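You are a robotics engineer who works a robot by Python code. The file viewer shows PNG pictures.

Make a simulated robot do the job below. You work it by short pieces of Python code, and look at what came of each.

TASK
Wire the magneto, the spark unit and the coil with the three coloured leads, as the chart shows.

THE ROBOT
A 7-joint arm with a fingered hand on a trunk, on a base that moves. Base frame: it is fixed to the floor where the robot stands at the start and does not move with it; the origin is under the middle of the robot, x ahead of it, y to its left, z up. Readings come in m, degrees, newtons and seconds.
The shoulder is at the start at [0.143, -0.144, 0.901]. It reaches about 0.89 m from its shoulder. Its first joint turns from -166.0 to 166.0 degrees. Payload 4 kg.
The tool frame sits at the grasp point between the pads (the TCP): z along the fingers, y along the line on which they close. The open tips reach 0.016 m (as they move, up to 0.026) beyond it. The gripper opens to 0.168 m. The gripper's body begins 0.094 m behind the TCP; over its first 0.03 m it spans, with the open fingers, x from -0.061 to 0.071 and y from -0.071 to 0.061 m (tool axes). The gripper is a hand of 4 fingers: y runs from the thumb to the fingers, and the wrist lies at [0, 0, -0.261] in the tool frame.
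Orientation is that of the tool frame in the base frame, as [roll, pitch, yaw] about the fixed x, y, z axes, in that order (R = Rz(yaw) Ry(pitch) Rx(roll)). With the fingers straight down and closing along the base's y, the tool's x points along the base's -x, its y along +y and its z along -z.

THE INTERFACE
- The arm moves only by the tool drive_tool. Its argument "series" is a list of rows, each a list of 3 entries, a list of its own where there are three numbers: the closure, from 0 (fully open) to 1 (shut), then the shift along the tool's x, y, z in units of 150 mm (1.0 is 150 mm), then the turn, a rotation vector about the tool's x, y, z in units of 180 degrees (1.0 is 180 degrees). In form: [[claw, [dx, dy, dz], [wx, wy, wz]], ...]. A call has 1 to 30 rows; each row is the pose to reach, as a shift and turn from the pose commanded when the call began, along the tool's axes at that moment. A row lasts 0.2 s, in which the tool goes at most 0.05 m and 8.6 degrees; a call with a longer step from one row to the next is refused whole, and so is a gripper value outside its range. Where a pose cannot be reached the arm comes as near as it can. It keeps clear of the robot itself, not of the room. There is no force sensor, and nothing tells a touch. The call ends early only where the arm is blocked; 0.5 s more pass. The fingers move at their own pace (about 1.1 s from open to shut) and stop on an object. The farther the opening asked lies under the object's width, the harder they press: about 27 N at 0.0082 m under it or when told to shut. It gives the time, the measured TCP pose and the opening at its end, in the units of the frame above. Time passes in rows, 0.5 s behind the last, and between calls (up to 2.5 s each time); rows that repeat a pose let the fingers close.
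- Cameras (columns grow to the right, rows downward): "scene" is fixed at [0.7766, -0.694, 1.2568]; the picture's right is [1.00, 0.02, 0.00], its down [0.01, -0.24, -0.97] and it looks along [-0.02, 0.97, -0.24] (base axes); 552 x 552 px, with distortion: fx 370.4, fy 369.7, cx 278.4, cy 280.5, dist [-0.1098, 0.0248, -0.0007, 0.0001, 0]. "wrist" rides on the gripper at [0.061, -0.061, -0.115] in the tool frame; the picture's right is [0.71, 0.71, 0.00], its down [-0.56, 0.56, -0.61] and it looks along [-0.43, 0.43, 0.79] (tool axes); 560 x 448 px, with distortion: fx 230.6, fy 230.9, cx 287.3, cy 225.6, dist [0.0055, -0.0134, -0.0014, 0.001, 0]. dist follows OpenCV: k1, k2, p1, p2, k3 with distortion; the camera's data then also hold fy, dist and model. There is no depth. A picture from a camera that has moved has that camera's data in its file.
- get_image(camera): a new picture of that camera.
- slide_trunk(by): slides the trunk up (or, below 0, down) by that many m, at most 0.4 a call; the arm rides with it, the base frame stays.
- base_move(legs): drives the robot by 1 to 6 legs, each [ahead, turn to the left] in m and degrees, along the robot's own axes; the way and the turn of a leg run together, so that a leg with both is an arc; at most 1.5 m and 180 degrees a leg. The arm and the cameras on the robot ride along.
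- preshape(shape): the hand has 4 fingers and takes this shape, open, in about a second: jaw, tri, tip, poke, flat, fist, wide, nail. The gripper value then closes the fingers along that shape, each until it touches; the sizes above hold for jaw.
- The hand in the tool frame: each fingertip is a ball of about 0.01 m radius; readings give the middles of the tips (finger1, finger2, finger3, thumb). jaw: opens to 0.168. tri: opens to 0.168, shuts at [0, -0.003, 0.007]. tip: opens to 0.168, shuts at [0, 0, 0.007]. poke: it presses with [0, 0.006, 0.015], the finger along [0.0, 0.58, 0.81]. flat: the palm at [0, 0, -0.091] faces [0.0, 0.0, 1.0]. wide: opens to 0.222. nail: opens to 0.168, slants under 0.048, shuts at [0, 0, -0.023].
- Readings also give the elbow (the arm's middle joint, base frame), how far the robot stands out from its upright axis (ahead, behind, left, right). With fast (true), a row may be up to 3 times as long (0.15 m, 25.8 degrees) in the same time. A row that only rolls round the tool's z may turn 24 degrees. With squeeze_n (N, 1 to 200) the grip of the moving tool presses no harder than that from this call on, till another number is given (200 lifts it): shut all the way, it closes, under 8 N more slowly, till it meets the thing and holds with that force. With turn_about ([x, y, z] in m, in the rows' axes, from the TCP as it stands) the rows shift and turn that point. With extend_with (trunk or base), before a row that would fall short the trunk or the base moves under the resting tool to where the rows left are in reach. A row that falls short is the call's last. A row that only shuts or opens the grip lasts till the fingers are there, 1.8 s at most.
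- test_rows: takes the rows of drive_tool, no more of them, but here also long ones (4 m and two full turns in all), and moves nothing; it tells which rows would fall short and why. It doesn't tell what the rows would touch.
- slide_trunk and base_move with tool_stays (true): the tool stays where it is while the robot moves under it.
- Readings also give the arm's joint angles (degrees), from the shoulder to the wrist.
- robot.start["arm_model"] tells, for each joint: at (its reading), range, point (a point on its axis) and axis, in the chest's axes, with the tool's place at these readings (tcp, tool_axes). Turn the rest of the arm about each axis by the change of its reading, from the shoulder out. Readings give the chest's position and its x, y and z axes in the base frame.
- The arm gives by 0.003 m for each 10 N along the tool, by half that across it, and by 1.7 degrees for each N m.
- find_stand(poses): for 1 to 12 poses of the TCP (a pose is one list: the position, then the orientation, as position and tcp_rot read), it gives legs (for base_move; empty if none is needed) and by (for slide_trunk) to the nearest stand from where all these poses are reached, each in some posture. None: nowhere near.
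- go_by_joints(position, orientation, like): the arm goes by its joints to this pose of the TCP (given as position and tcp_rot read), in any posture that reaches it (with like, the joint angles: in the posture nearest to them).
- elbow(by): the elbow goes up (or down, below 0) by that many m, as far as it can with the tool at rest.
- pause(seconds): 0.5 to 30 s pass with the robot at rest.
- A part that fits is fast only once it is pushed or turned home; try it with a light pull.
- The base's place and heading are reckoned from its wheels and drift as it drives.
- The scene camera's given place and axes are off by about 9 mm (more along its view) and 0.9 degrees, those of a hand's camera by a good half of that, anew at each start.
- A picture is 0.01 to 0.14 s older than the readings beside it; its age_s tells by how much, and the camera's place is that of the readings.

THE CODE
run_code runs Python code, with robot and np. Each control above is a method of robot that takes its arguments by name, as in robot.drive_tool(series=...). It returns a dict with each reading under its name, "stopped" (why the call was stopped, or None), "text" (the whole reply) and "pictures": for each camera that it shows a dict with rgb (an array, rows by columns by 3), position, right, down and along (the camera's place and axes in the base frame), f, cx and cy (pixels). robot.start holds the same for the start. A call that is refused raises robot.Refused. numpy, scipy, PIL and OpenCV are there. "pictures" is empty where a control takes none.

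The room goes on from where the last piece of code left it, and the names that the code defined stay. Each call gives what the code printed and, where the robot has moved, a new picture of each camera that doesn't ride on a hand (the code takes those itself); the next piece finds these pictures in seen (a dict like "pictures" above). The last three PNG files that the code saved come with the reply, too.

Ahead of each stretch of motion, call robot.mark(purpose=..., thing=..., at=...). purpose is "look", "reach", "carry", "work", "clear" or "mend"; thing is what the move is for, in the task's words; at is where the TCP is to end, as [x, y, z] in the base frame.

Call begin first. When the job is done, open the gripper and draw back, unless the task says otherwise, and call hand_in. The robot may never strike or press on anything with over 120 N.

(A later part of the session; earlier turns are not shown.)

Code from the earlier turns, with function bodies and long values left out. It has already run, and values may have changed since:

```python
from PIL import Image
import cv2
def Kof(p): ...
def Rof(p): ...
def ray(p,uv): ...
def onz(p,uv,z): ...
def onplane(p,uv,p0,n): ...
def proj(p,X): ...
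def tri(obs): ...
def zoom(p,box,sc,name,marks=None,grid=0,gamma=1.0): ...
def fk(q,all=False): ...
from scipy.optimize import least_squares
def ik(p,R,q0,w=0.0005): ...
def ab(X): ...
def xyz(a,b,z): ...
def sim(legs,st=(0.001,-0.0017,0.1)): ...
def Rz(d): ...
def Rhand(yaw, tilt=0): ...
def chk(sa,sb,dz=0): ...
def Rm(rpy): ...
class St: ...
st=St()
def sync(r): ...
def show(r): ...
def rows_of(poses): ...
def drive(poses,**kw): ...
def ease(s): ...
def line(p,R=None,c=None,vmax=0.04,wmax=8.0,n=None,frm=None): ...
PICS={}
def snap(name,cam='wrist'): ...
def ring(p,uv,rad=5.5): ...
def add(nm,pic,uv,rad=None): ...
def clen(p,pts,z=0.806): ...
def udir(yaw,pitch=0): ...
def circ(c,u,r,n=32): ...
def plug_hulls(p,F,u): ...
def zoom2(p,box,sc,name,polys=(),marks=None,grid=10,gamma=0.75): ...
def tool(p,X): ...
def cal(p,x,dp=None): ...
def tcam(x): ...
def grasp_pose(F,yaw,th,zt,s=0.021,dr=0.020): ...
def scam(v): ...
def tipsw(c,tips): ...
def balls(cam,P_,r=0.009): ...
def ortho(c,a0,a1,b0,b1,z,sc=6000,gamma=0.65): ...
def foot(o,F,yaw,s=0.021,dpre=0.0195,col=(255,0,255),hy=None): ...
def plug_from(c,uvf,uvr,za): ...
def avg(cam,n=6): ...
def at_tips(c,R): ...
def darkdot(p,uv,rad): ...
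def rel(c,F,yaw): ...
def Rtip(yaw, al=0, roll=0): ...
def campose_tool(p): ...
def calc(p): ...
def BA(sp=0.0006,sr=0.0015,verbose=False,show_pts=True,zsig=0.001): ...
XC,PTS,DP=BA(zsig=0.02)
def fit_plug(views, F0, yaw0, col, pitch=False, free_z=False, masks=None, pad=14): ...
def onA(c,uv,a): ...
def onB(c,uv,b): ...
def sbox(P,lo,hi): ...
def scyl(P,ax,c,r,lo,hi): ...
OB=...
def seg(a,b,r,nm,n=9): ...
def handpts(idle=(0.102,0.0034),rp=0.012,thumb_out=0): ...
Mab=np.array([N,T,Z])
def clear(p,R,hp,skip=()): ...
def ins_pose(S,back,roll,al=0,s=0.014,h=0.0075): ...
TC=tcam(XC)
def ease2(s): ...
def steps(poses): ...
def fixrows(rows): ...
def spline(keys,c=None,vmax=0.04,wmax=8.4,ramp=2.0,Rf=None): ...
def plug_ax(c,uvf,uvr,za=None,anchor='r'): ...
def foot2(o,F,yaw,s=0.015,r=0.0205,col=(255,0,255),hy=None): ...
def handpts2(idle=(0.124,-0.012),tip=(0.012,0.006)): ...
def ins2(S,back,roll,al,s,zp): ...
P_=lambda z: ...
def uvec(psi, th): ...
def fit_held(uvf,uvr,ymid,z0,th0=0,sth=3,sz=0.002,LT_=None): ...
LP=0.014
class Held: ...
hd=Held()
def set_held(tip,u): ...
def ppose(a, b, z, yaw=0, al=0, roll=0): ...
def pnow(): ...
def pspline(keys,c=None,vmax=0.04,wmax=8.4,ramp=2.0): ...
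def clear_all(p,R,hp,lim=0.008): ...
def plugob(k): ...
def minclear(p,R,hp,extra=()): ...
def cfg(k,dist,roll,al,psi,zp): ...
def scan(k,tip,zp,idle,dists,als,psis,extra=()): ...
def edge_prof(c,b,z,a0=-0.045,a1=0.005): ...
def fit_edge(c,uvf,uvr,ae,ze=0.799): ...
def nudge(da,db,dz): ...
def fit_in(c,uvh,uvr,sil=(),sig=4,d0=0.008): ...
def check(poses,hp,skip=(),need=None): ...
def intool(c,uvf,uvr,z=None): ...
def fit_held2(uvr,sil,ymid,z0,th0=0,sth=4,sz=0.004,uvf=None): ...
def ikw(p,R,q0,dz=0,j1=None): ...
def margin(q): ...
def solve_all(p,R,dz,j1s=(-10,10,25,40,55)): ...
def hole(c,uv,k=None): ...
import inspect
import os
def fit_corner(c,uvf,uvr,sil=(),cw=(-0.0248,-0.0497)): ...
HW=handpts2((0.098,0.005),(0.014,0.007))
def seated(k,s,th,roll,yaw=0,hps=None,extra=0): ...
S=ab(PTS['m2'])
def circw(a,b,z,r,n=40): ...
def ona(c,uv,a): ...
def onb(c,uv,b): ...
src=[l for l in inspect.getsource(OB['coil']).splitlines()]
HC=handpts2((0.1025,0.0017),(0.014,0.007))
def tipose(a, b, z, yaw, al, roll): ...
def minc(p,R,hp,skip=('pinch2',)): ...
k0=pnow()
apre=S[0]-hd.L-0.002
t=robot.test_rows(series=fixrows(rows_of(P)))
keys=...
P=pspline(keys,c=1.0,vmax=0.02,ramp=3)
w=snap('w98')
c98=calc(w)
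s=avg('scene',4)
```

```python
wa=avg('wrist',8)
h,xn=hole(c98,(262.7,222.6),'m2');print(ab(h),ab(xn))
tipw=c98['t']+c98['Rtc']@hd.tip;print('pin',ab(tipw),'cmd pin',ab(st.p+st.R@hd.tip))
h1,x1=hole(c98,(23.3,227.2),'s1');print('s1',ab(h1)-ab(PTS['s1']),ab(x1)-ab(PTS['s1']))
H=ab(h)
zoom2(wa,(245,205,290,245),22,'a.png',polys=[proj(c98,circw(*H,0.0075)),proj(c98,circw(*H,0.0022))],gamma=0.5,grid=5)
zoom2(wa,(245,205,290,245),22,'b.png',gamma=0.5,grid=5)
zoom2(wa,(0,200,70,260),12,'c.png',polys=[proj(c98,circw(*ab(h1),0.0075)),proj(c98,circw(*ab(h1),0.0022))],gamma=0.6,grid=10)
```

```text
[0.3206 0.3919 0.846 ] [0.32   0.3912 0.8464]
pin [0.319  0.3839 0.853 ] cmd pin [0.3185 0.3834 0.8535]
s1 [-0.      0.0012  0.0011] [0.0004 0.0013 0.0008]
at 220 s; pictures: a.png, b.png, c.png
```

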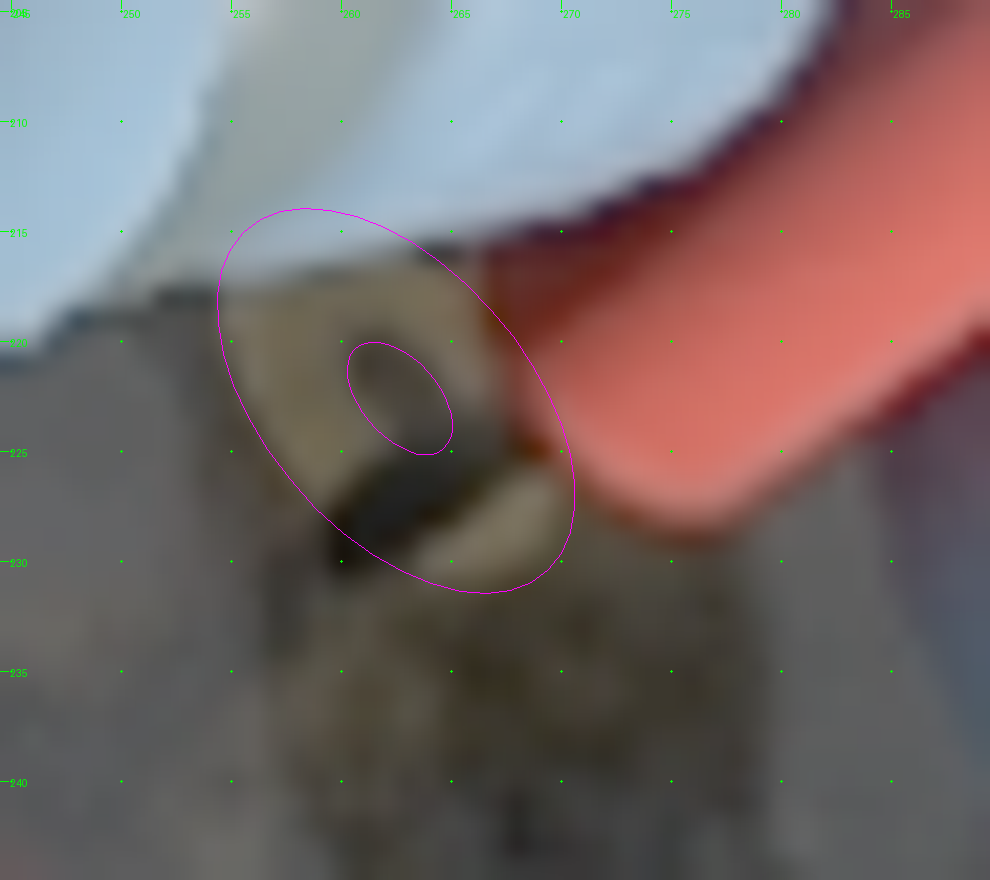

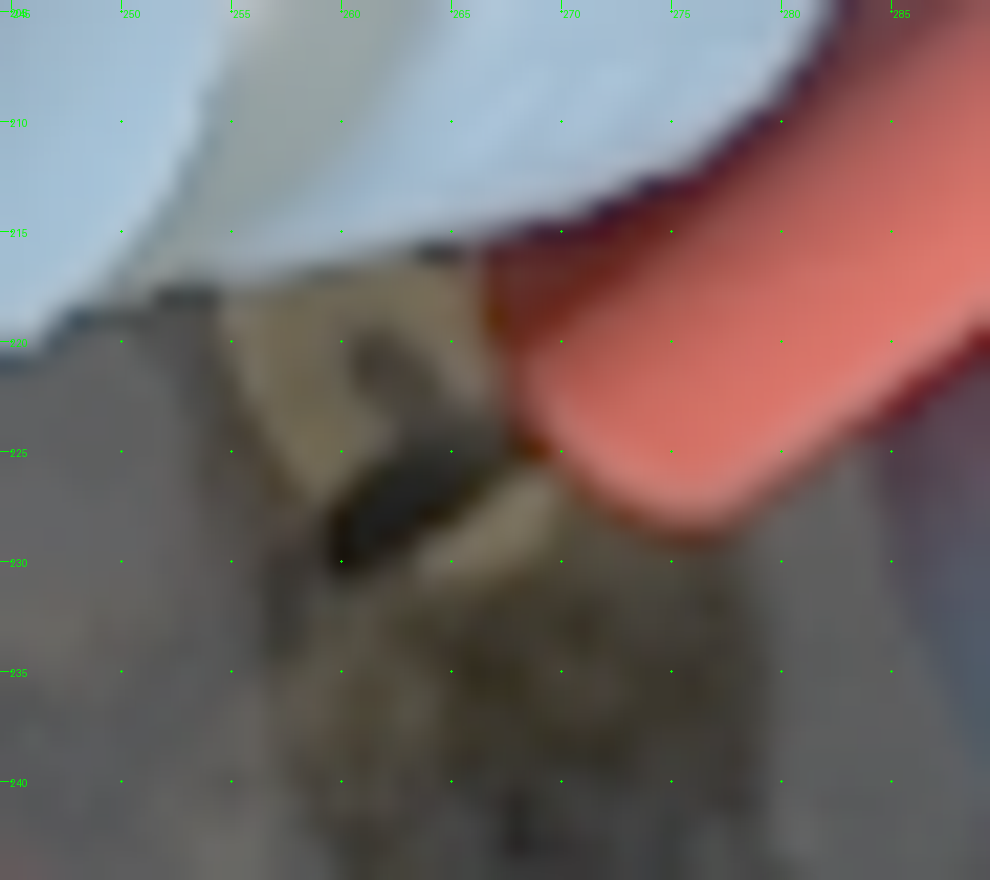

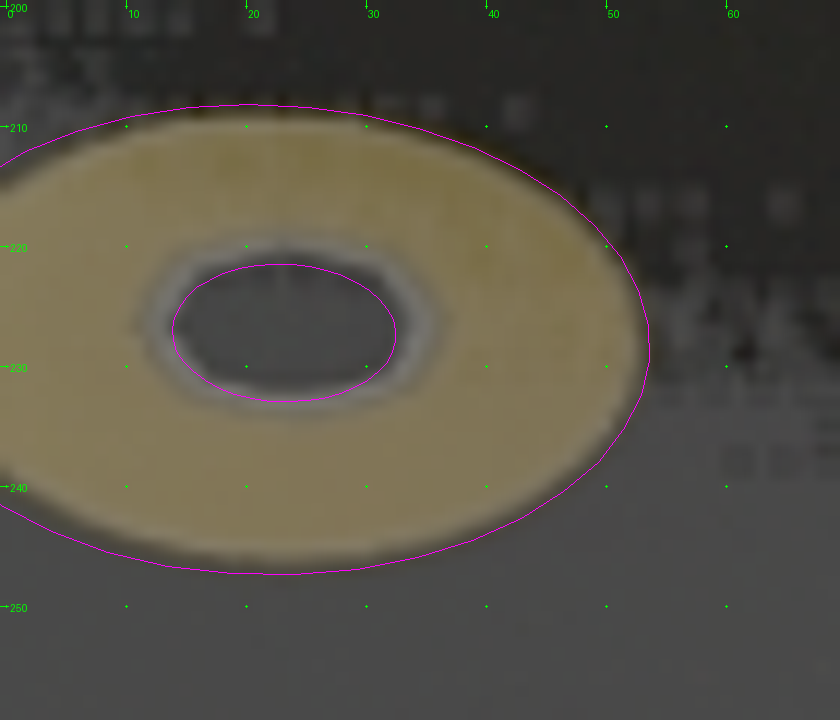

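```python
ct=ab(st.p+st.R@hd.tip)
p,R=tipose(ct[0]-0.0003,ct[1]+0.0073,ct[2]-0.0068,0,-2,40.5)
P=line(p,R,1.0,n=3);check(P,HC)
r=drive(P)
def look(name,k,box=(245,205,290,245),sc=22):
    w=snap(name);c=calc(w);wa=avg('wrist',6);tipw=c['t']+c['Rtc']@hd.tip;print('pin',ab(tipw),'cmd pin',ab(st.p+st.R@hd.tip))
    zoom2(wa,box,sc,'a.png',gamma=0.5,grid=5)
    zoom2(wa,(225,175,325,265),10,'b.png',polys=plug_hulls(TC,hd.tip-hd.u*LP,hd.u)+[proj(c,circw(*Hk,0.007))],gamma=0.6)
    return w,c,wa
Hk=np.array([0.3203,0.3915,0.8462])
w,c99,wa=look('w99','m2')
```

```text
clearance (np.float64(0.0015), 'stator', 'idleF', 2)
t 221.4 stopped None pos [1.0816 0.6261 0.8523] ab [0.2903 0.3867 0.8523] rot [139.3, 2.7, -160.7] w 0.009
  q [-14.5, 51.8, 56.3, 81.9, -58.2, 47.8, -80.4] tips [[0.1056, -0.0004, 0.0013], [-0.0002, 0.0129, 0.0071], [-0.1045, -0.0002, 0.0006], [-0.0001, -0.0138, 0.0063]]
  err mm [-2.5  1.2 -0.7] deg [-0.02  0.36 -0.01]
pin [0.3167 0.3927 0.8464] cmd pin [0.3182 0.3907 0.8467]
at 222 s; pictures: scene, a.png, b.png
```

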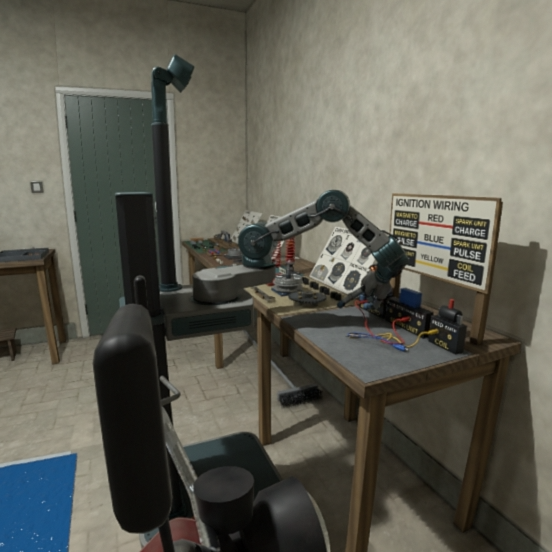

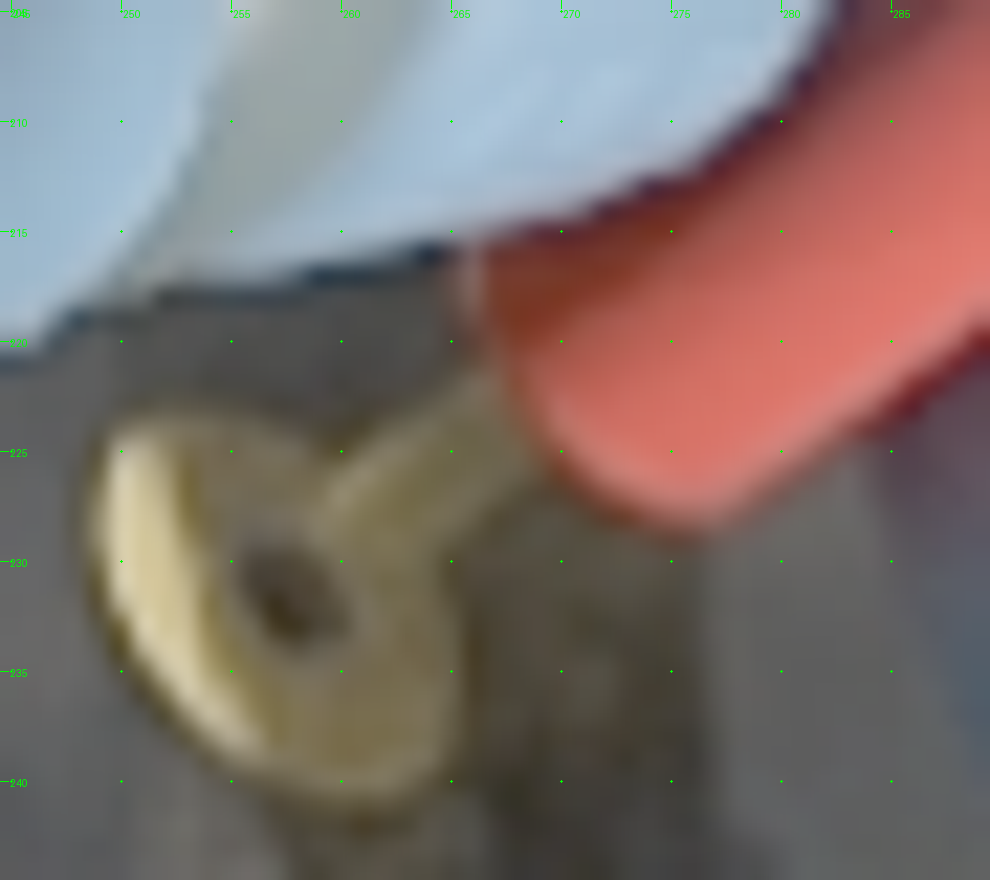

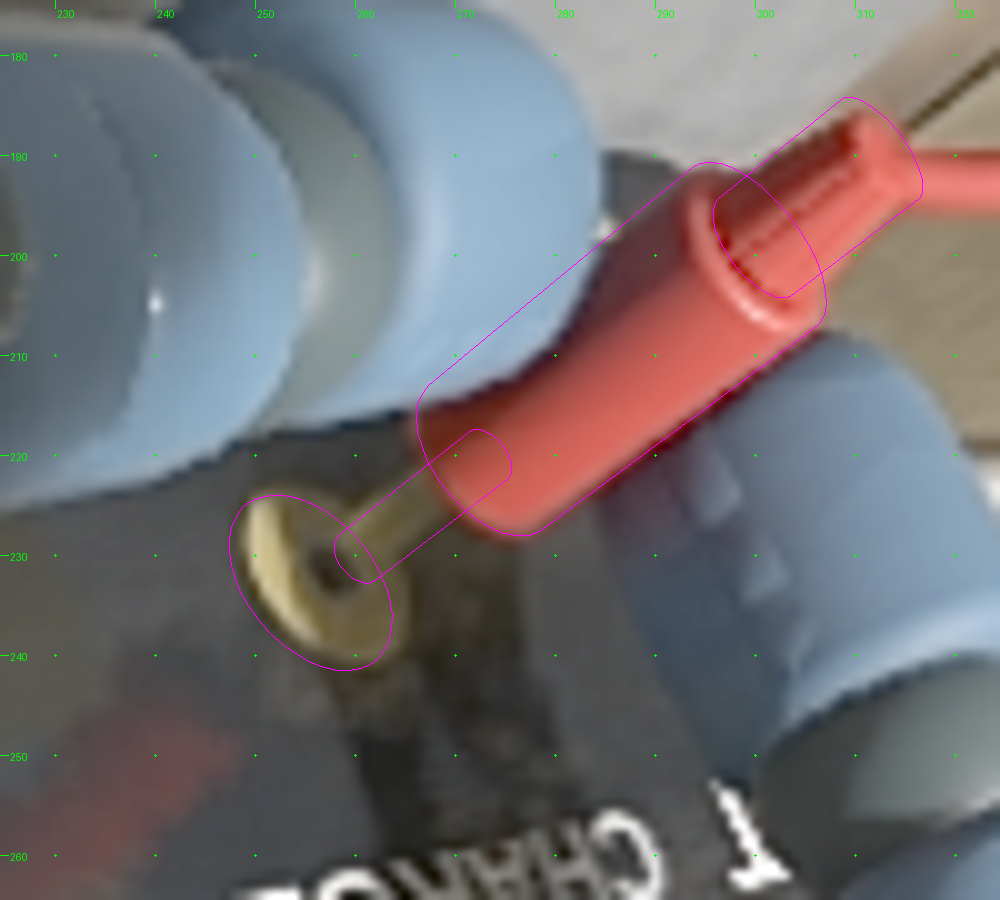

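```python
h,xn=hole(c99,(257.6,231.6),'m2');print(ab(h),ab(xn),ab(onz(c99,(257.6,231.6),0.8458)))
tipw=c99['t']+c99['Rtc']@hd.tip;print(ab(tipw),proj(TC,hd.tip),(c99['Rtc']@hd.u)@Mab.T)
d=ray(c99,(257.6,231.6));print('ray',d@Mab.T)
print('tcp cal',ab(c99['t']),'read',ab(st.last['position']))
```

```text
[0.3206 0.394  0.8454] [0.3189 0.3921 0.8462] [0.3197 0.393  0.8458]
[0.3167 0.3927 0.8464] [[260.2713 230.2461]] [ 0.9993  0.022  -0.0297]
ray [ 0.6213  0.7154 -0.3196]
tcp cal [0.2906 0.3867 0.8528] read [0.2903 0.3867 0.8523]
at 222 s; pictures: none, as the robot has not moved
```

```python
robot.mark(purpose='work',thing='red lead, second plug into magneto CHARGE',at=tipose(S[0]+LP,0.391,0.846,0,0,44)[0].tolist())
ct=ab(st.p+st.R@hd.tip)
p,R=tipose(ct[0]+0.009,ct[1]-0.0003,ct[2]-0.0004,-0.5,-0.5,41.5)
P=line(p,R,1.0,n=4);check(P,HC)
r=drive(P,squeeze_n=16)
Hk=np.array([0.320,0.3925,0.8458])
w,c100,wa=look('w100','m2')
```

```text
clearance (np.float64(0.0016), 'stator', 'idleF', 0)
t 223.0 stopped None pos [1.0894 0.6279 0.8516] ab [0.2981 0.3851 0.8516] rot [138.4, 3.8, -162.2] w 0.0092
  q [-14.1, 51.6, 57.2, 81.6, -58.7, 45.7, -79.9] tips [[0.0983, 0.0004, 0.0058], [0.0005, 0.0118, 0.0054], [-0.0975, 0.0003, 0.0042], [-0.0005, -0.0127, 0.0062]]
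  err mm [-2.6 -0.9 -0.3] deg [-0.19  0.23  0.03]
pin [0.324  0.3915 0.8455] cmd pin [0.3272 0.3904 0.8463]
at 223 s; pictures: scene, a.png, b.png
```

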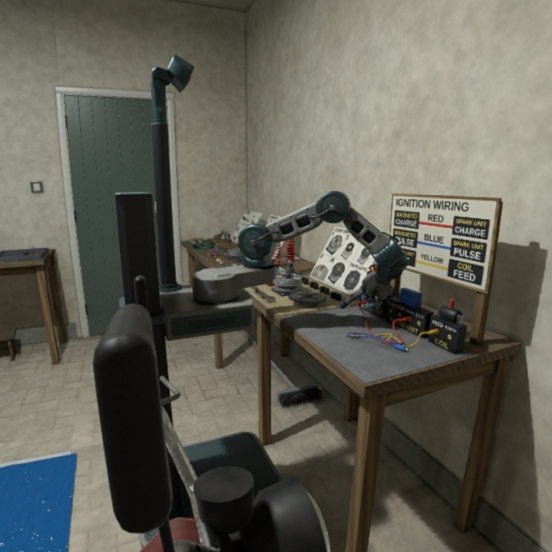

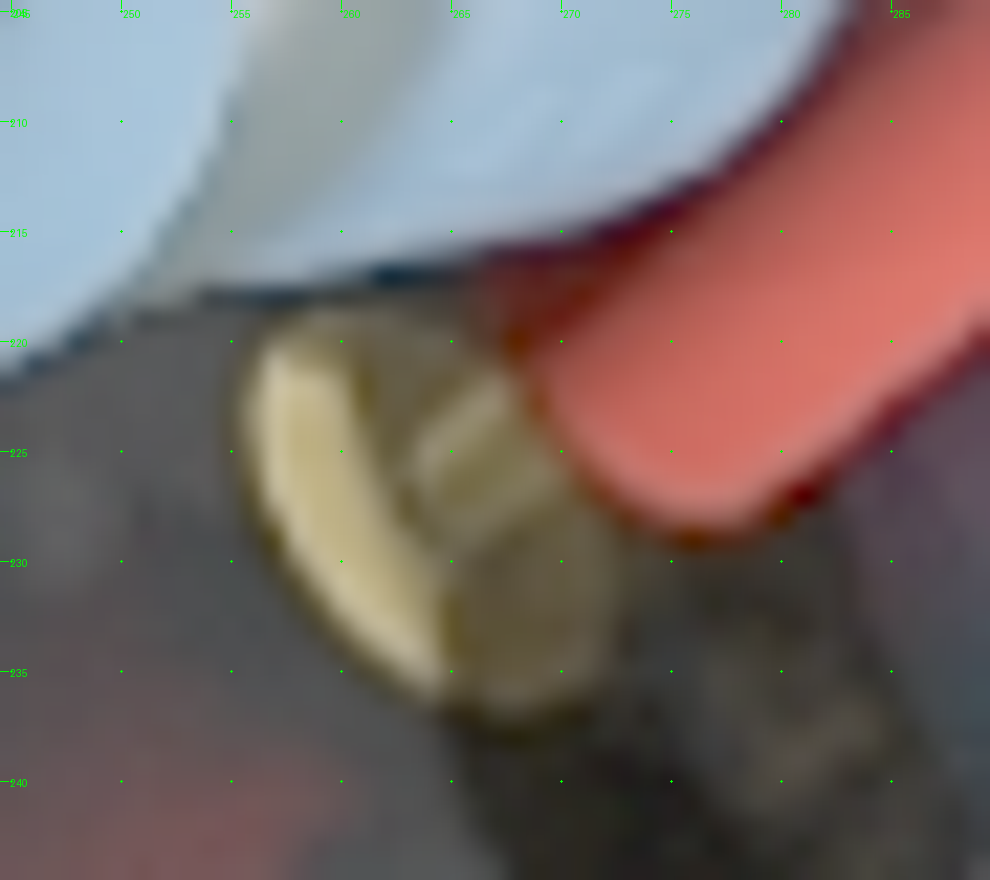

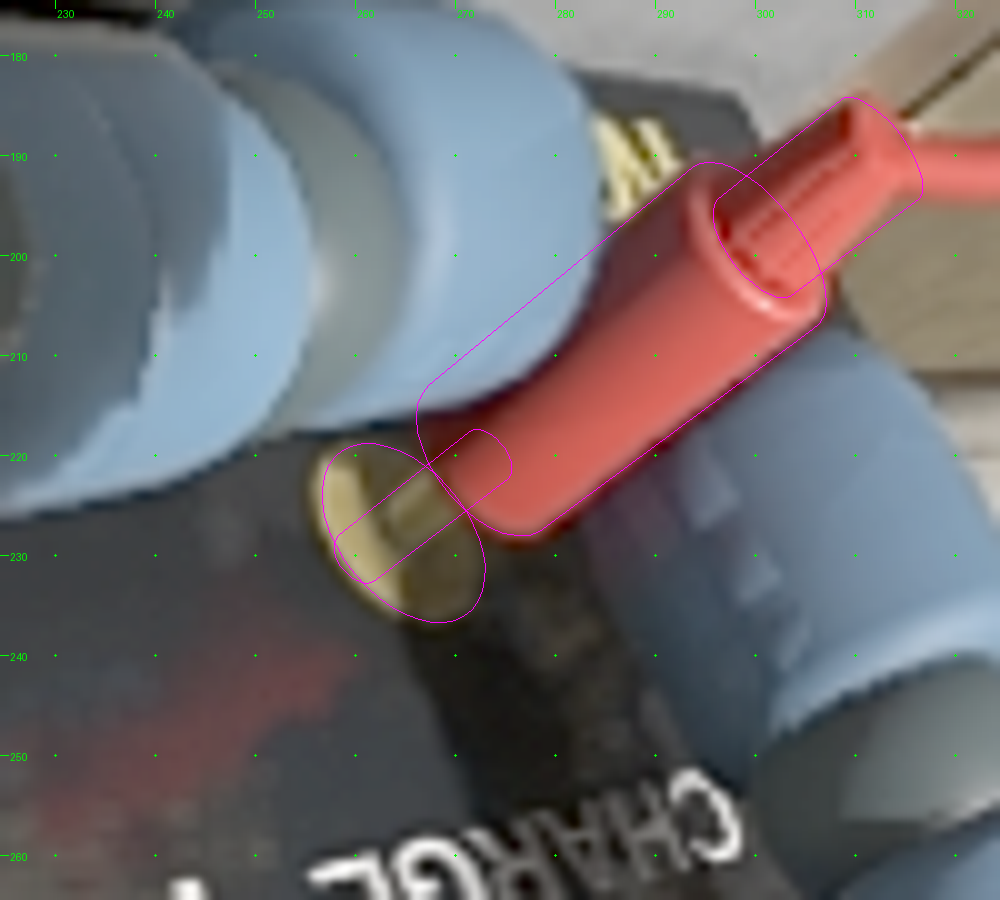

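```python
ct=ab(st.p+st.R@hd.tip)
p,R=tipose(ct[0]+0.015,ct[1]+0.0007,ct[2]-0.0002,-0.5,0,43)
P=line(p,R,1.0,n=5)
r=drive(P,squeeze_n=18)
w,c101,wa=look('w101','m2',box=(255,200,300,240))
```

```text
t 224.3 stopped None pos [1.0996 0.6341 0.8503] ab [0.31   0.3866 0.8503] rot [136.7, 3.7, -162.4] w 0.0098
  q [-11.1, 47.7, 59.8, 77.9, -61.5, 45.5, -76.4] tips [[0.0983, 0.0004, 0.0058], [0.0005, 0.0118, 0.0054], [-0.0975, 0.0003, 0.0042], [-0.0005, -0.0127, 0.0062]]
  err mm [-5.7 -1.5 -1.1] deg [-0.12  0.57  0.29]
pin [0.3359 0.3925 0.8452] cmd pin [0.3422 0.3911 0.8461]
at 224 s; pictures: scene, a.png, b.png
```

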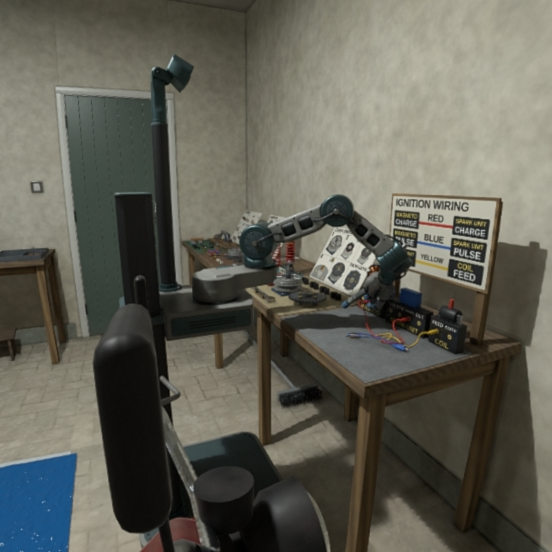

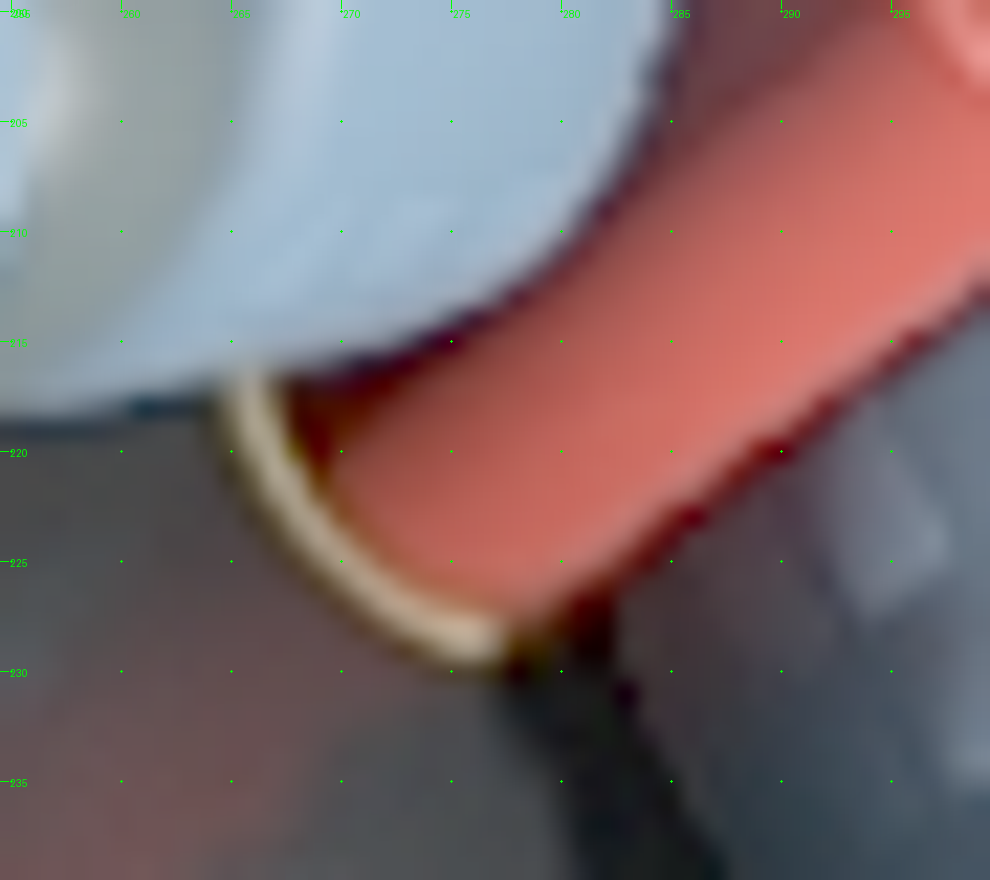

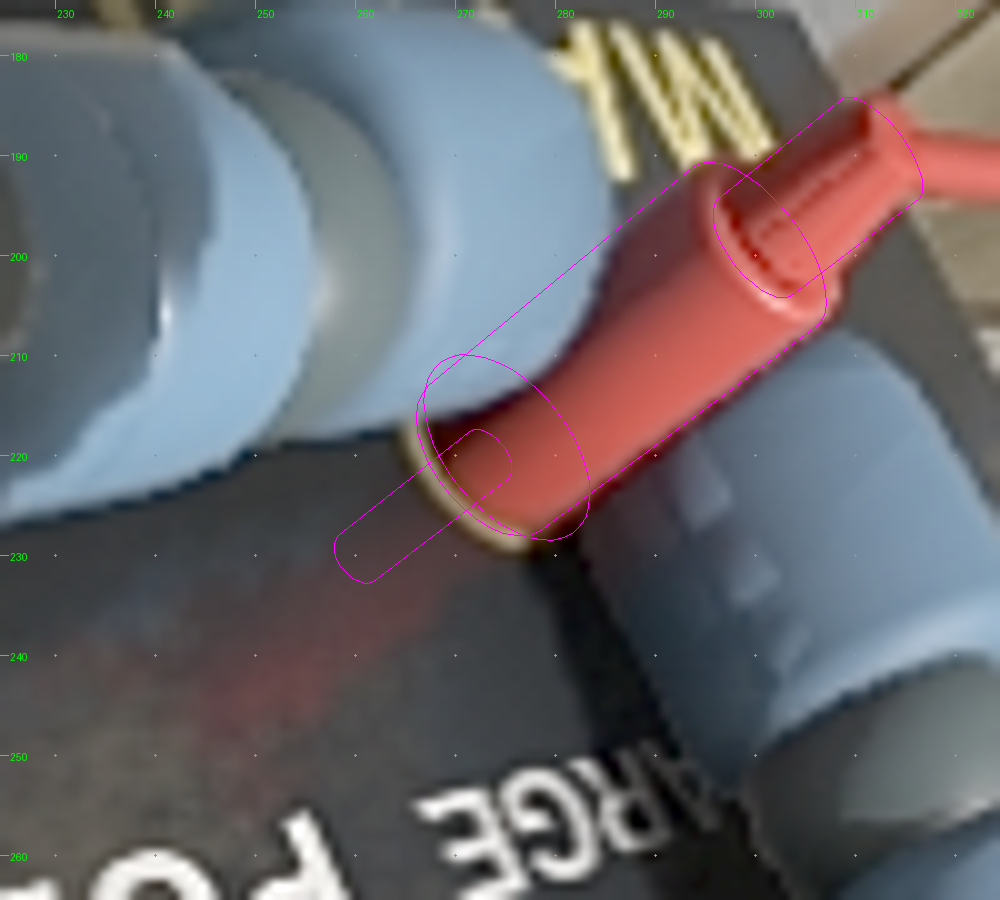

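```python
zoom2(PICS['w85'],(250,200,295,240),22,'a.png',gamma=0.5,grid=5)
zoom2(PICS['w86'],(250,200,295,240),22,'b.png',gamma=0.5,grid=5)
# fit ring from its visible outer edge, body front from its outline
rim=[(264.4,217.8),(265.4,221.2),(267.5,224.6),(270.5,227.6),(274,229.7),(277,230.3)]
def fitring(c,rim,a=0.320,R_=0.007):
    def f(v):
        q=proj(c,circw(a,v[0],v[1],R_,120)).astype(np.float32);hl=cv2.convexHull(q)
        return np.array([cv2.pointPolygonTest(hl,(float(p[0]),float(p[1])),True) for p in rim])
    s=least_squares(f,Hk[1:],x_scale=[.001,.001],jac=lambda v:np.array([(f(v+h)-f(v-h))/(2e-4) for h in np.eye(2)*1e-4]).T);print(s.x,s.fun.round(2));return np.r_[a,s.x]
Hr=fitring(c101,rim)
polys=[proj(c101,circw(*Hr,0.007))]+[proj(c101,circw(Hr[0]-g,Hr[1],Hr[2],0.006)) for g in (0,0.002)]
zoom2(wa,(255,200,300,240),22,'c.png',polys=polys,gamma=0.5,grid=5)
```

```text
[0.3894 0.8468] [ 0.05 -0.04 -0.03  0.02  0.01  0.  ]
at 224 s; pictures: a.png, b.png, c.png
```

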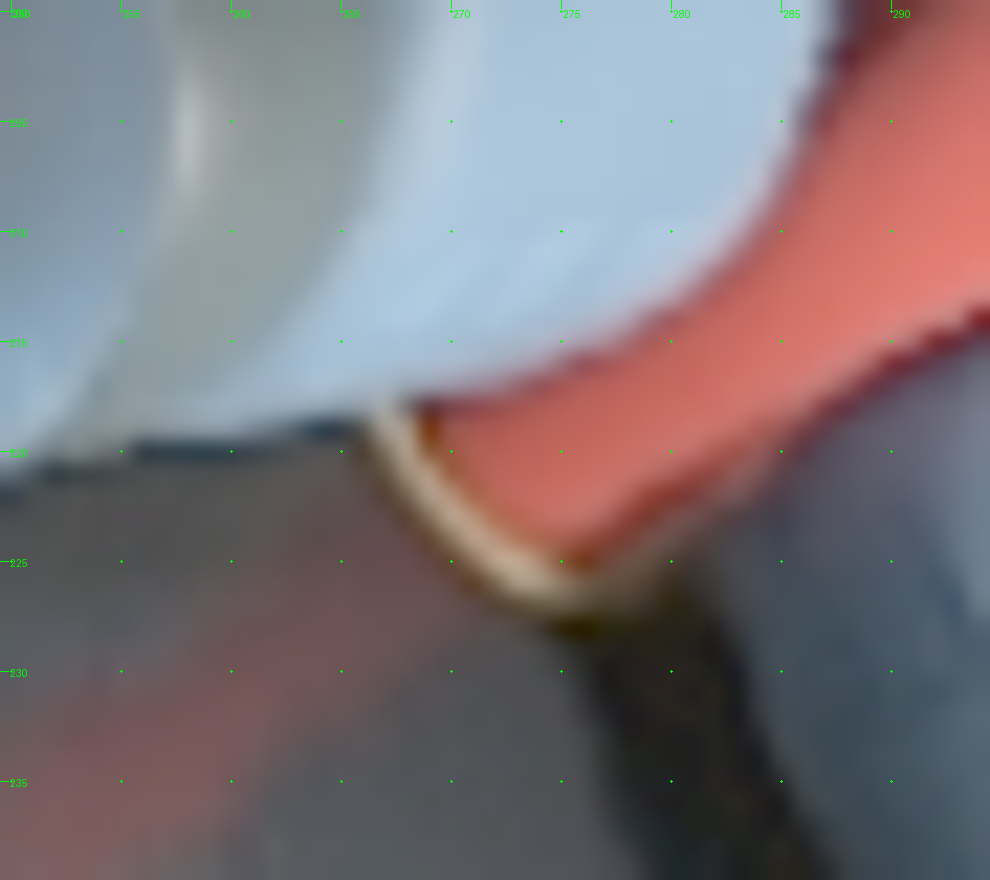

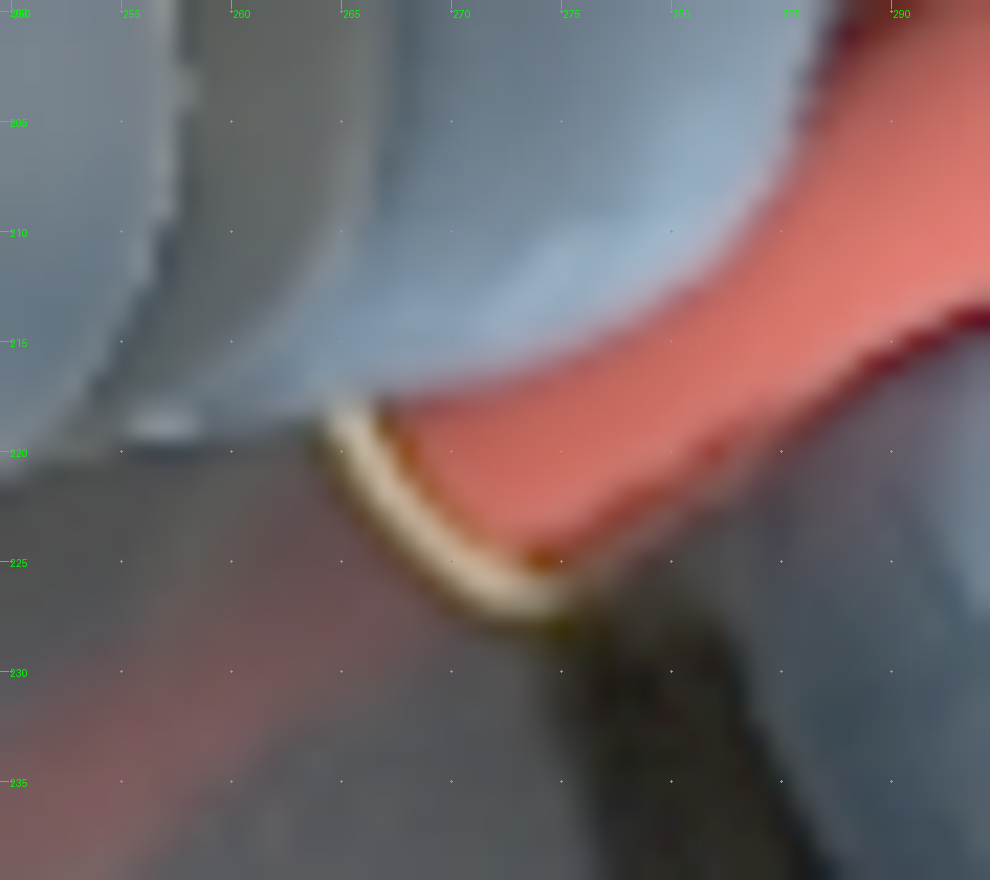

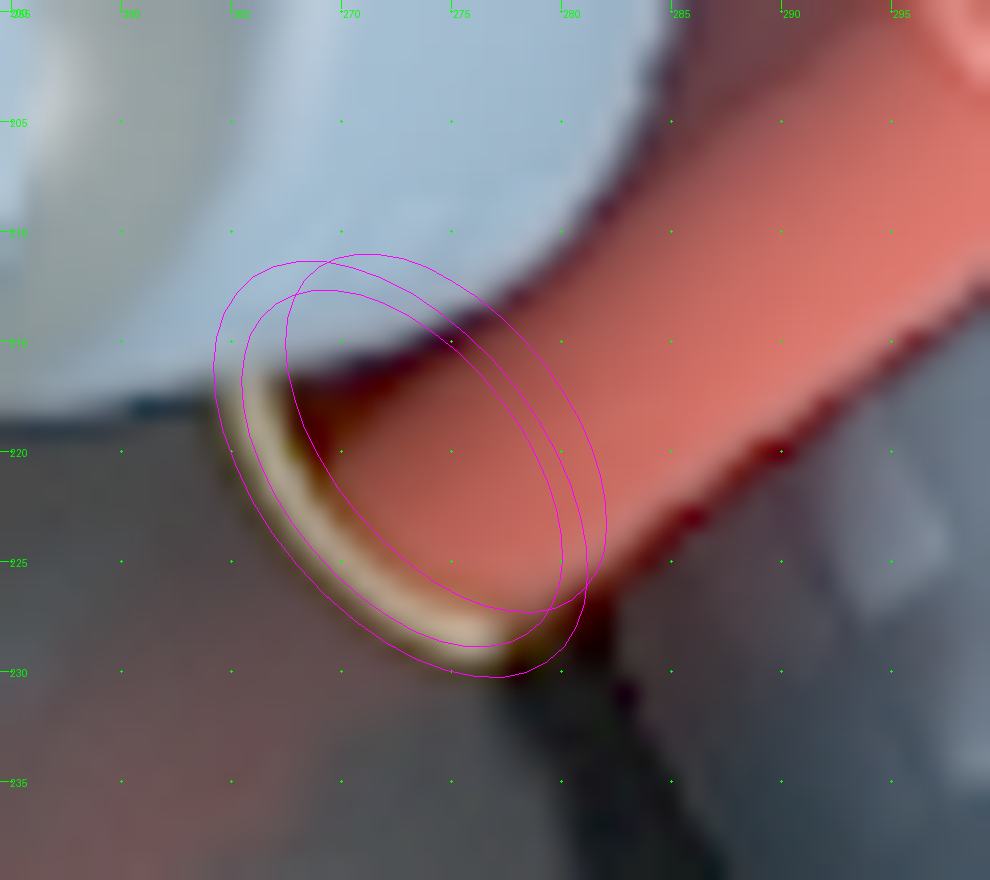

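```python
r=drive(line(nudge(0.0025,0,0),n=2))
w,c102,wa=look('w102','m2',box=(255,200,300,240));os.replace('a.png','c.png')
r=drive(line(nudge(-0.0108,0,0),n=3))
w,c103,wa=look('w103','m2',box=(255,200,300,240))
```

```text
t 224.8 stopped None pos [1.1001 0.6343 0.8505] ab [0.3105 0.3865 0.8505] rot [136.8, 3.5, -162.3] w 0.0098
  q [-10.7, 47.1, 60.0, 77.4, -61.7, 45.7, -75.8] tips [[0.0983, 0.0004, 0.0058], [-0.0002, 0.0114, 0.0059], [-0.0975, 0.0003, 0.0042], [-0.0005, -0.0127, 0.0062]]
  err mm [-7.5 -2.3 -0.9] deg [-0.28  0.73  0.38]
pin [0.3364 0.3919 0.8457] cmd pin [0.3447 0.3911 0.8461]
t 225.6 stopped None pos [1.0972 0.6331 0.8506] ab [0.3074 0.3867 0.8506] rot [136.7, 4.2, -162.9] w 0.0097
  q [-12.0, 49.3, 58.8, 79.6, -60.8, 44.8, -78.0] tips [[0.0983, 0.0004, 0.0058], [-0.0002, 0.0114, 0.0059], [-0.0975, 0.0003, 0.0042], [-0.0005, -0.0127, 0.0062]]
  err mm [-0.5  0.9 -0.8] deg [ 0.03  0.09 -0.21]
pin [0.3338 0.3925 0.8451] cmd pin [0.3339 0.3911 0.8461]
at 226 s; pictures: scene, c.png, a.png, b.png
```

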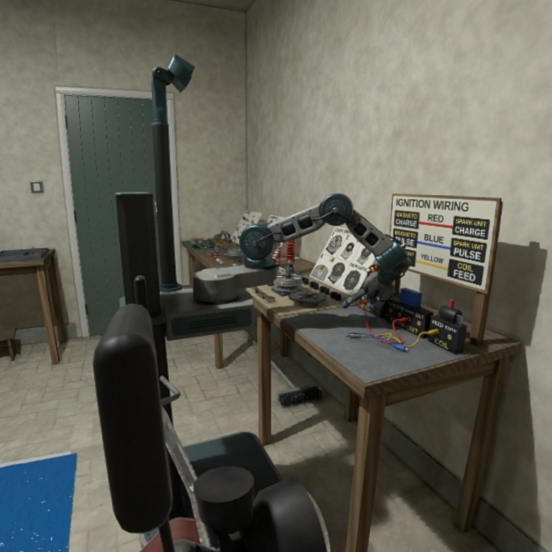

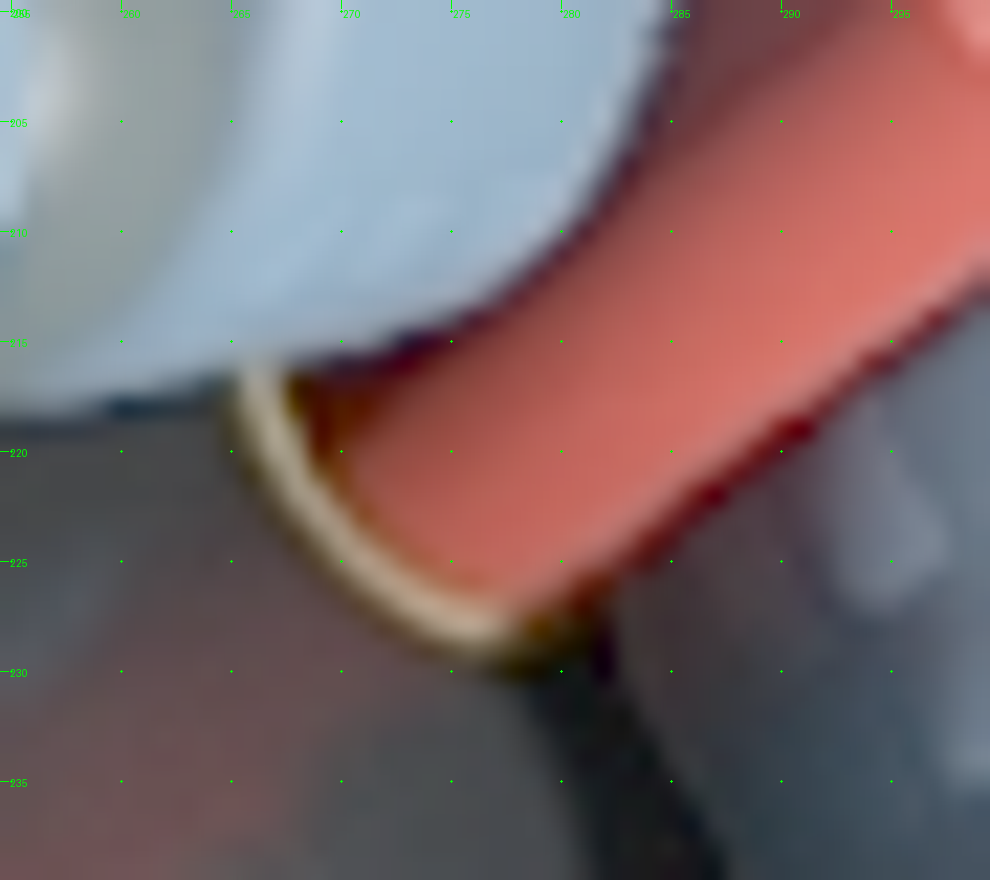

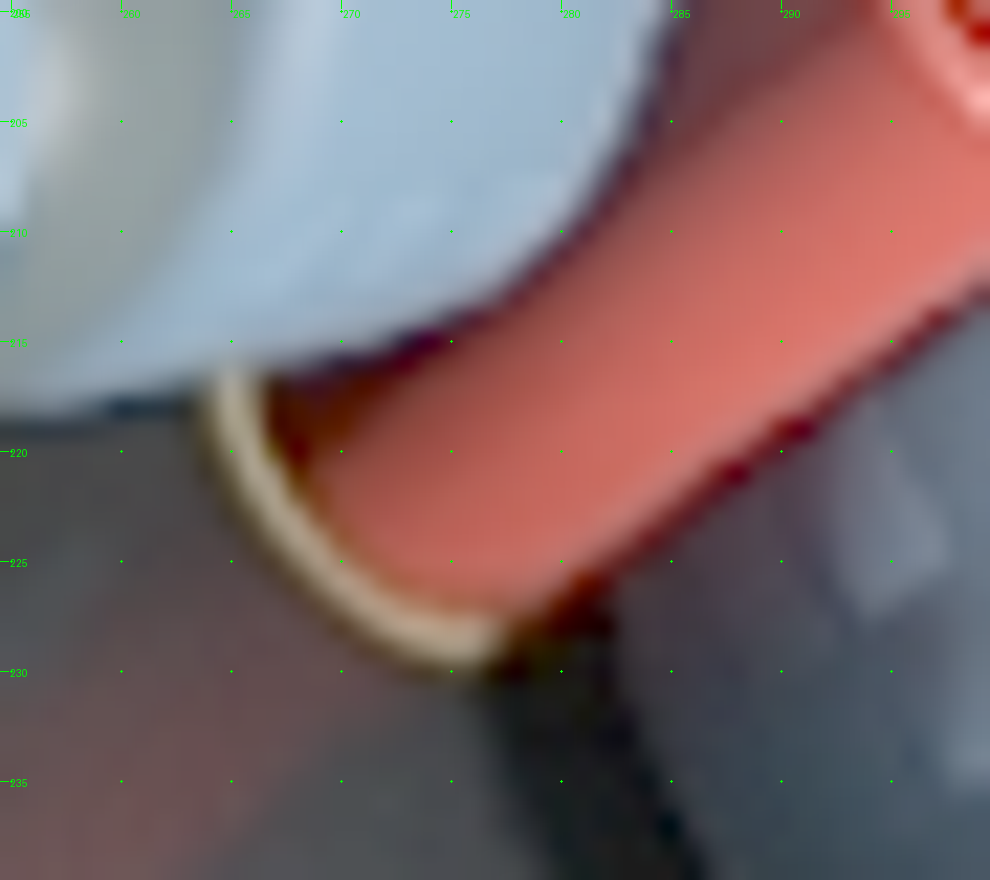

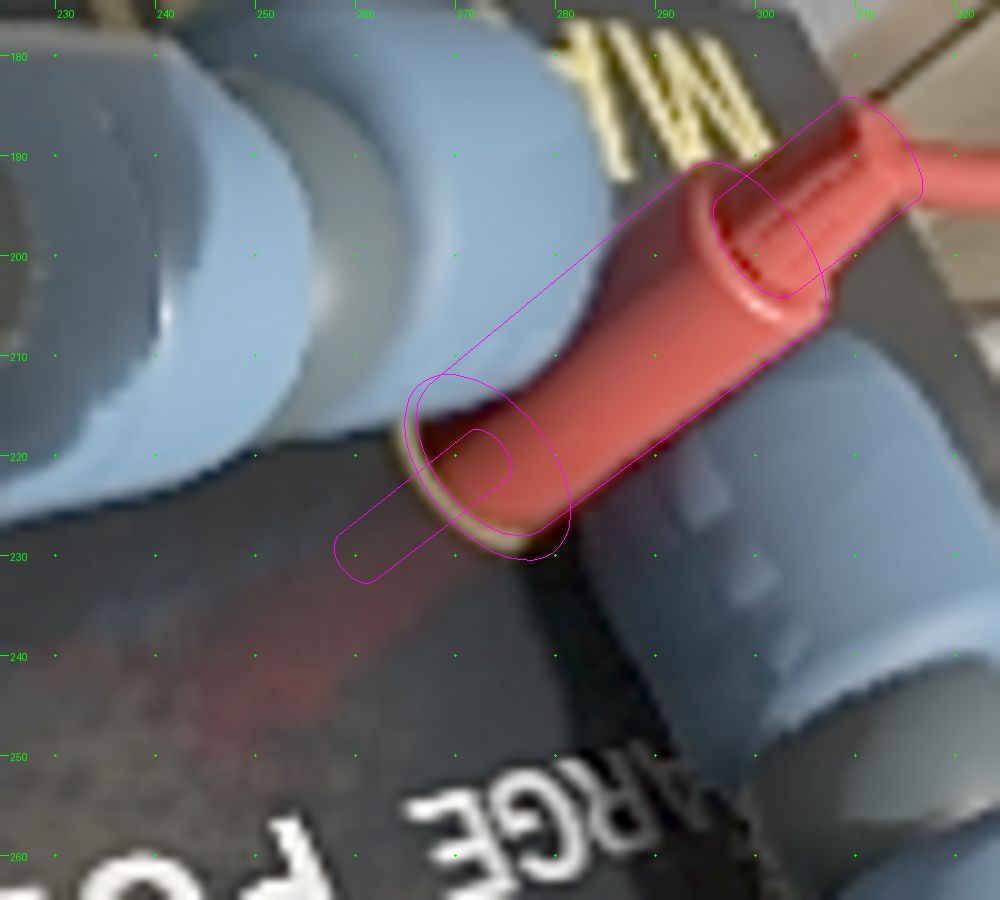

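```python
r=drive(line(nudge(-0.0025,0,0),n=2))
w,c104,wa=look('w104','m2',box=(255,200,300,240))
s=avg('scene',6);zoom(s,(335,310,435,370),10,'c.png',gamma=0.7,grid=10)
```

```text
t 226.0 stopped None pos [1.097  0.633  0.8507] ab [0.3072 0.3866 0.8507] rot [136.7, 4.2, -163.0] w 0.0097
  q [-12.2, 49.6, 58.6, 80.0, -60.6, 44.7, -78.3] tips [[0.0983, 0.0004, 0.0058], [-0.0002, 0.0114, 0.0059], [-0.0975, 0.0003, 0.0042], [-0.0005, -0.0127, 0.0062]]
  err mm [ 1.6  1.9 -0.7] deg [ 0.03  0.09 -0.31]
pin [0.3338 0.3923 0.8461] cmd pin [0.3314 0.3911 0.8461]
at 226 s; pictures: scene, a.png, b.png, c.png
```

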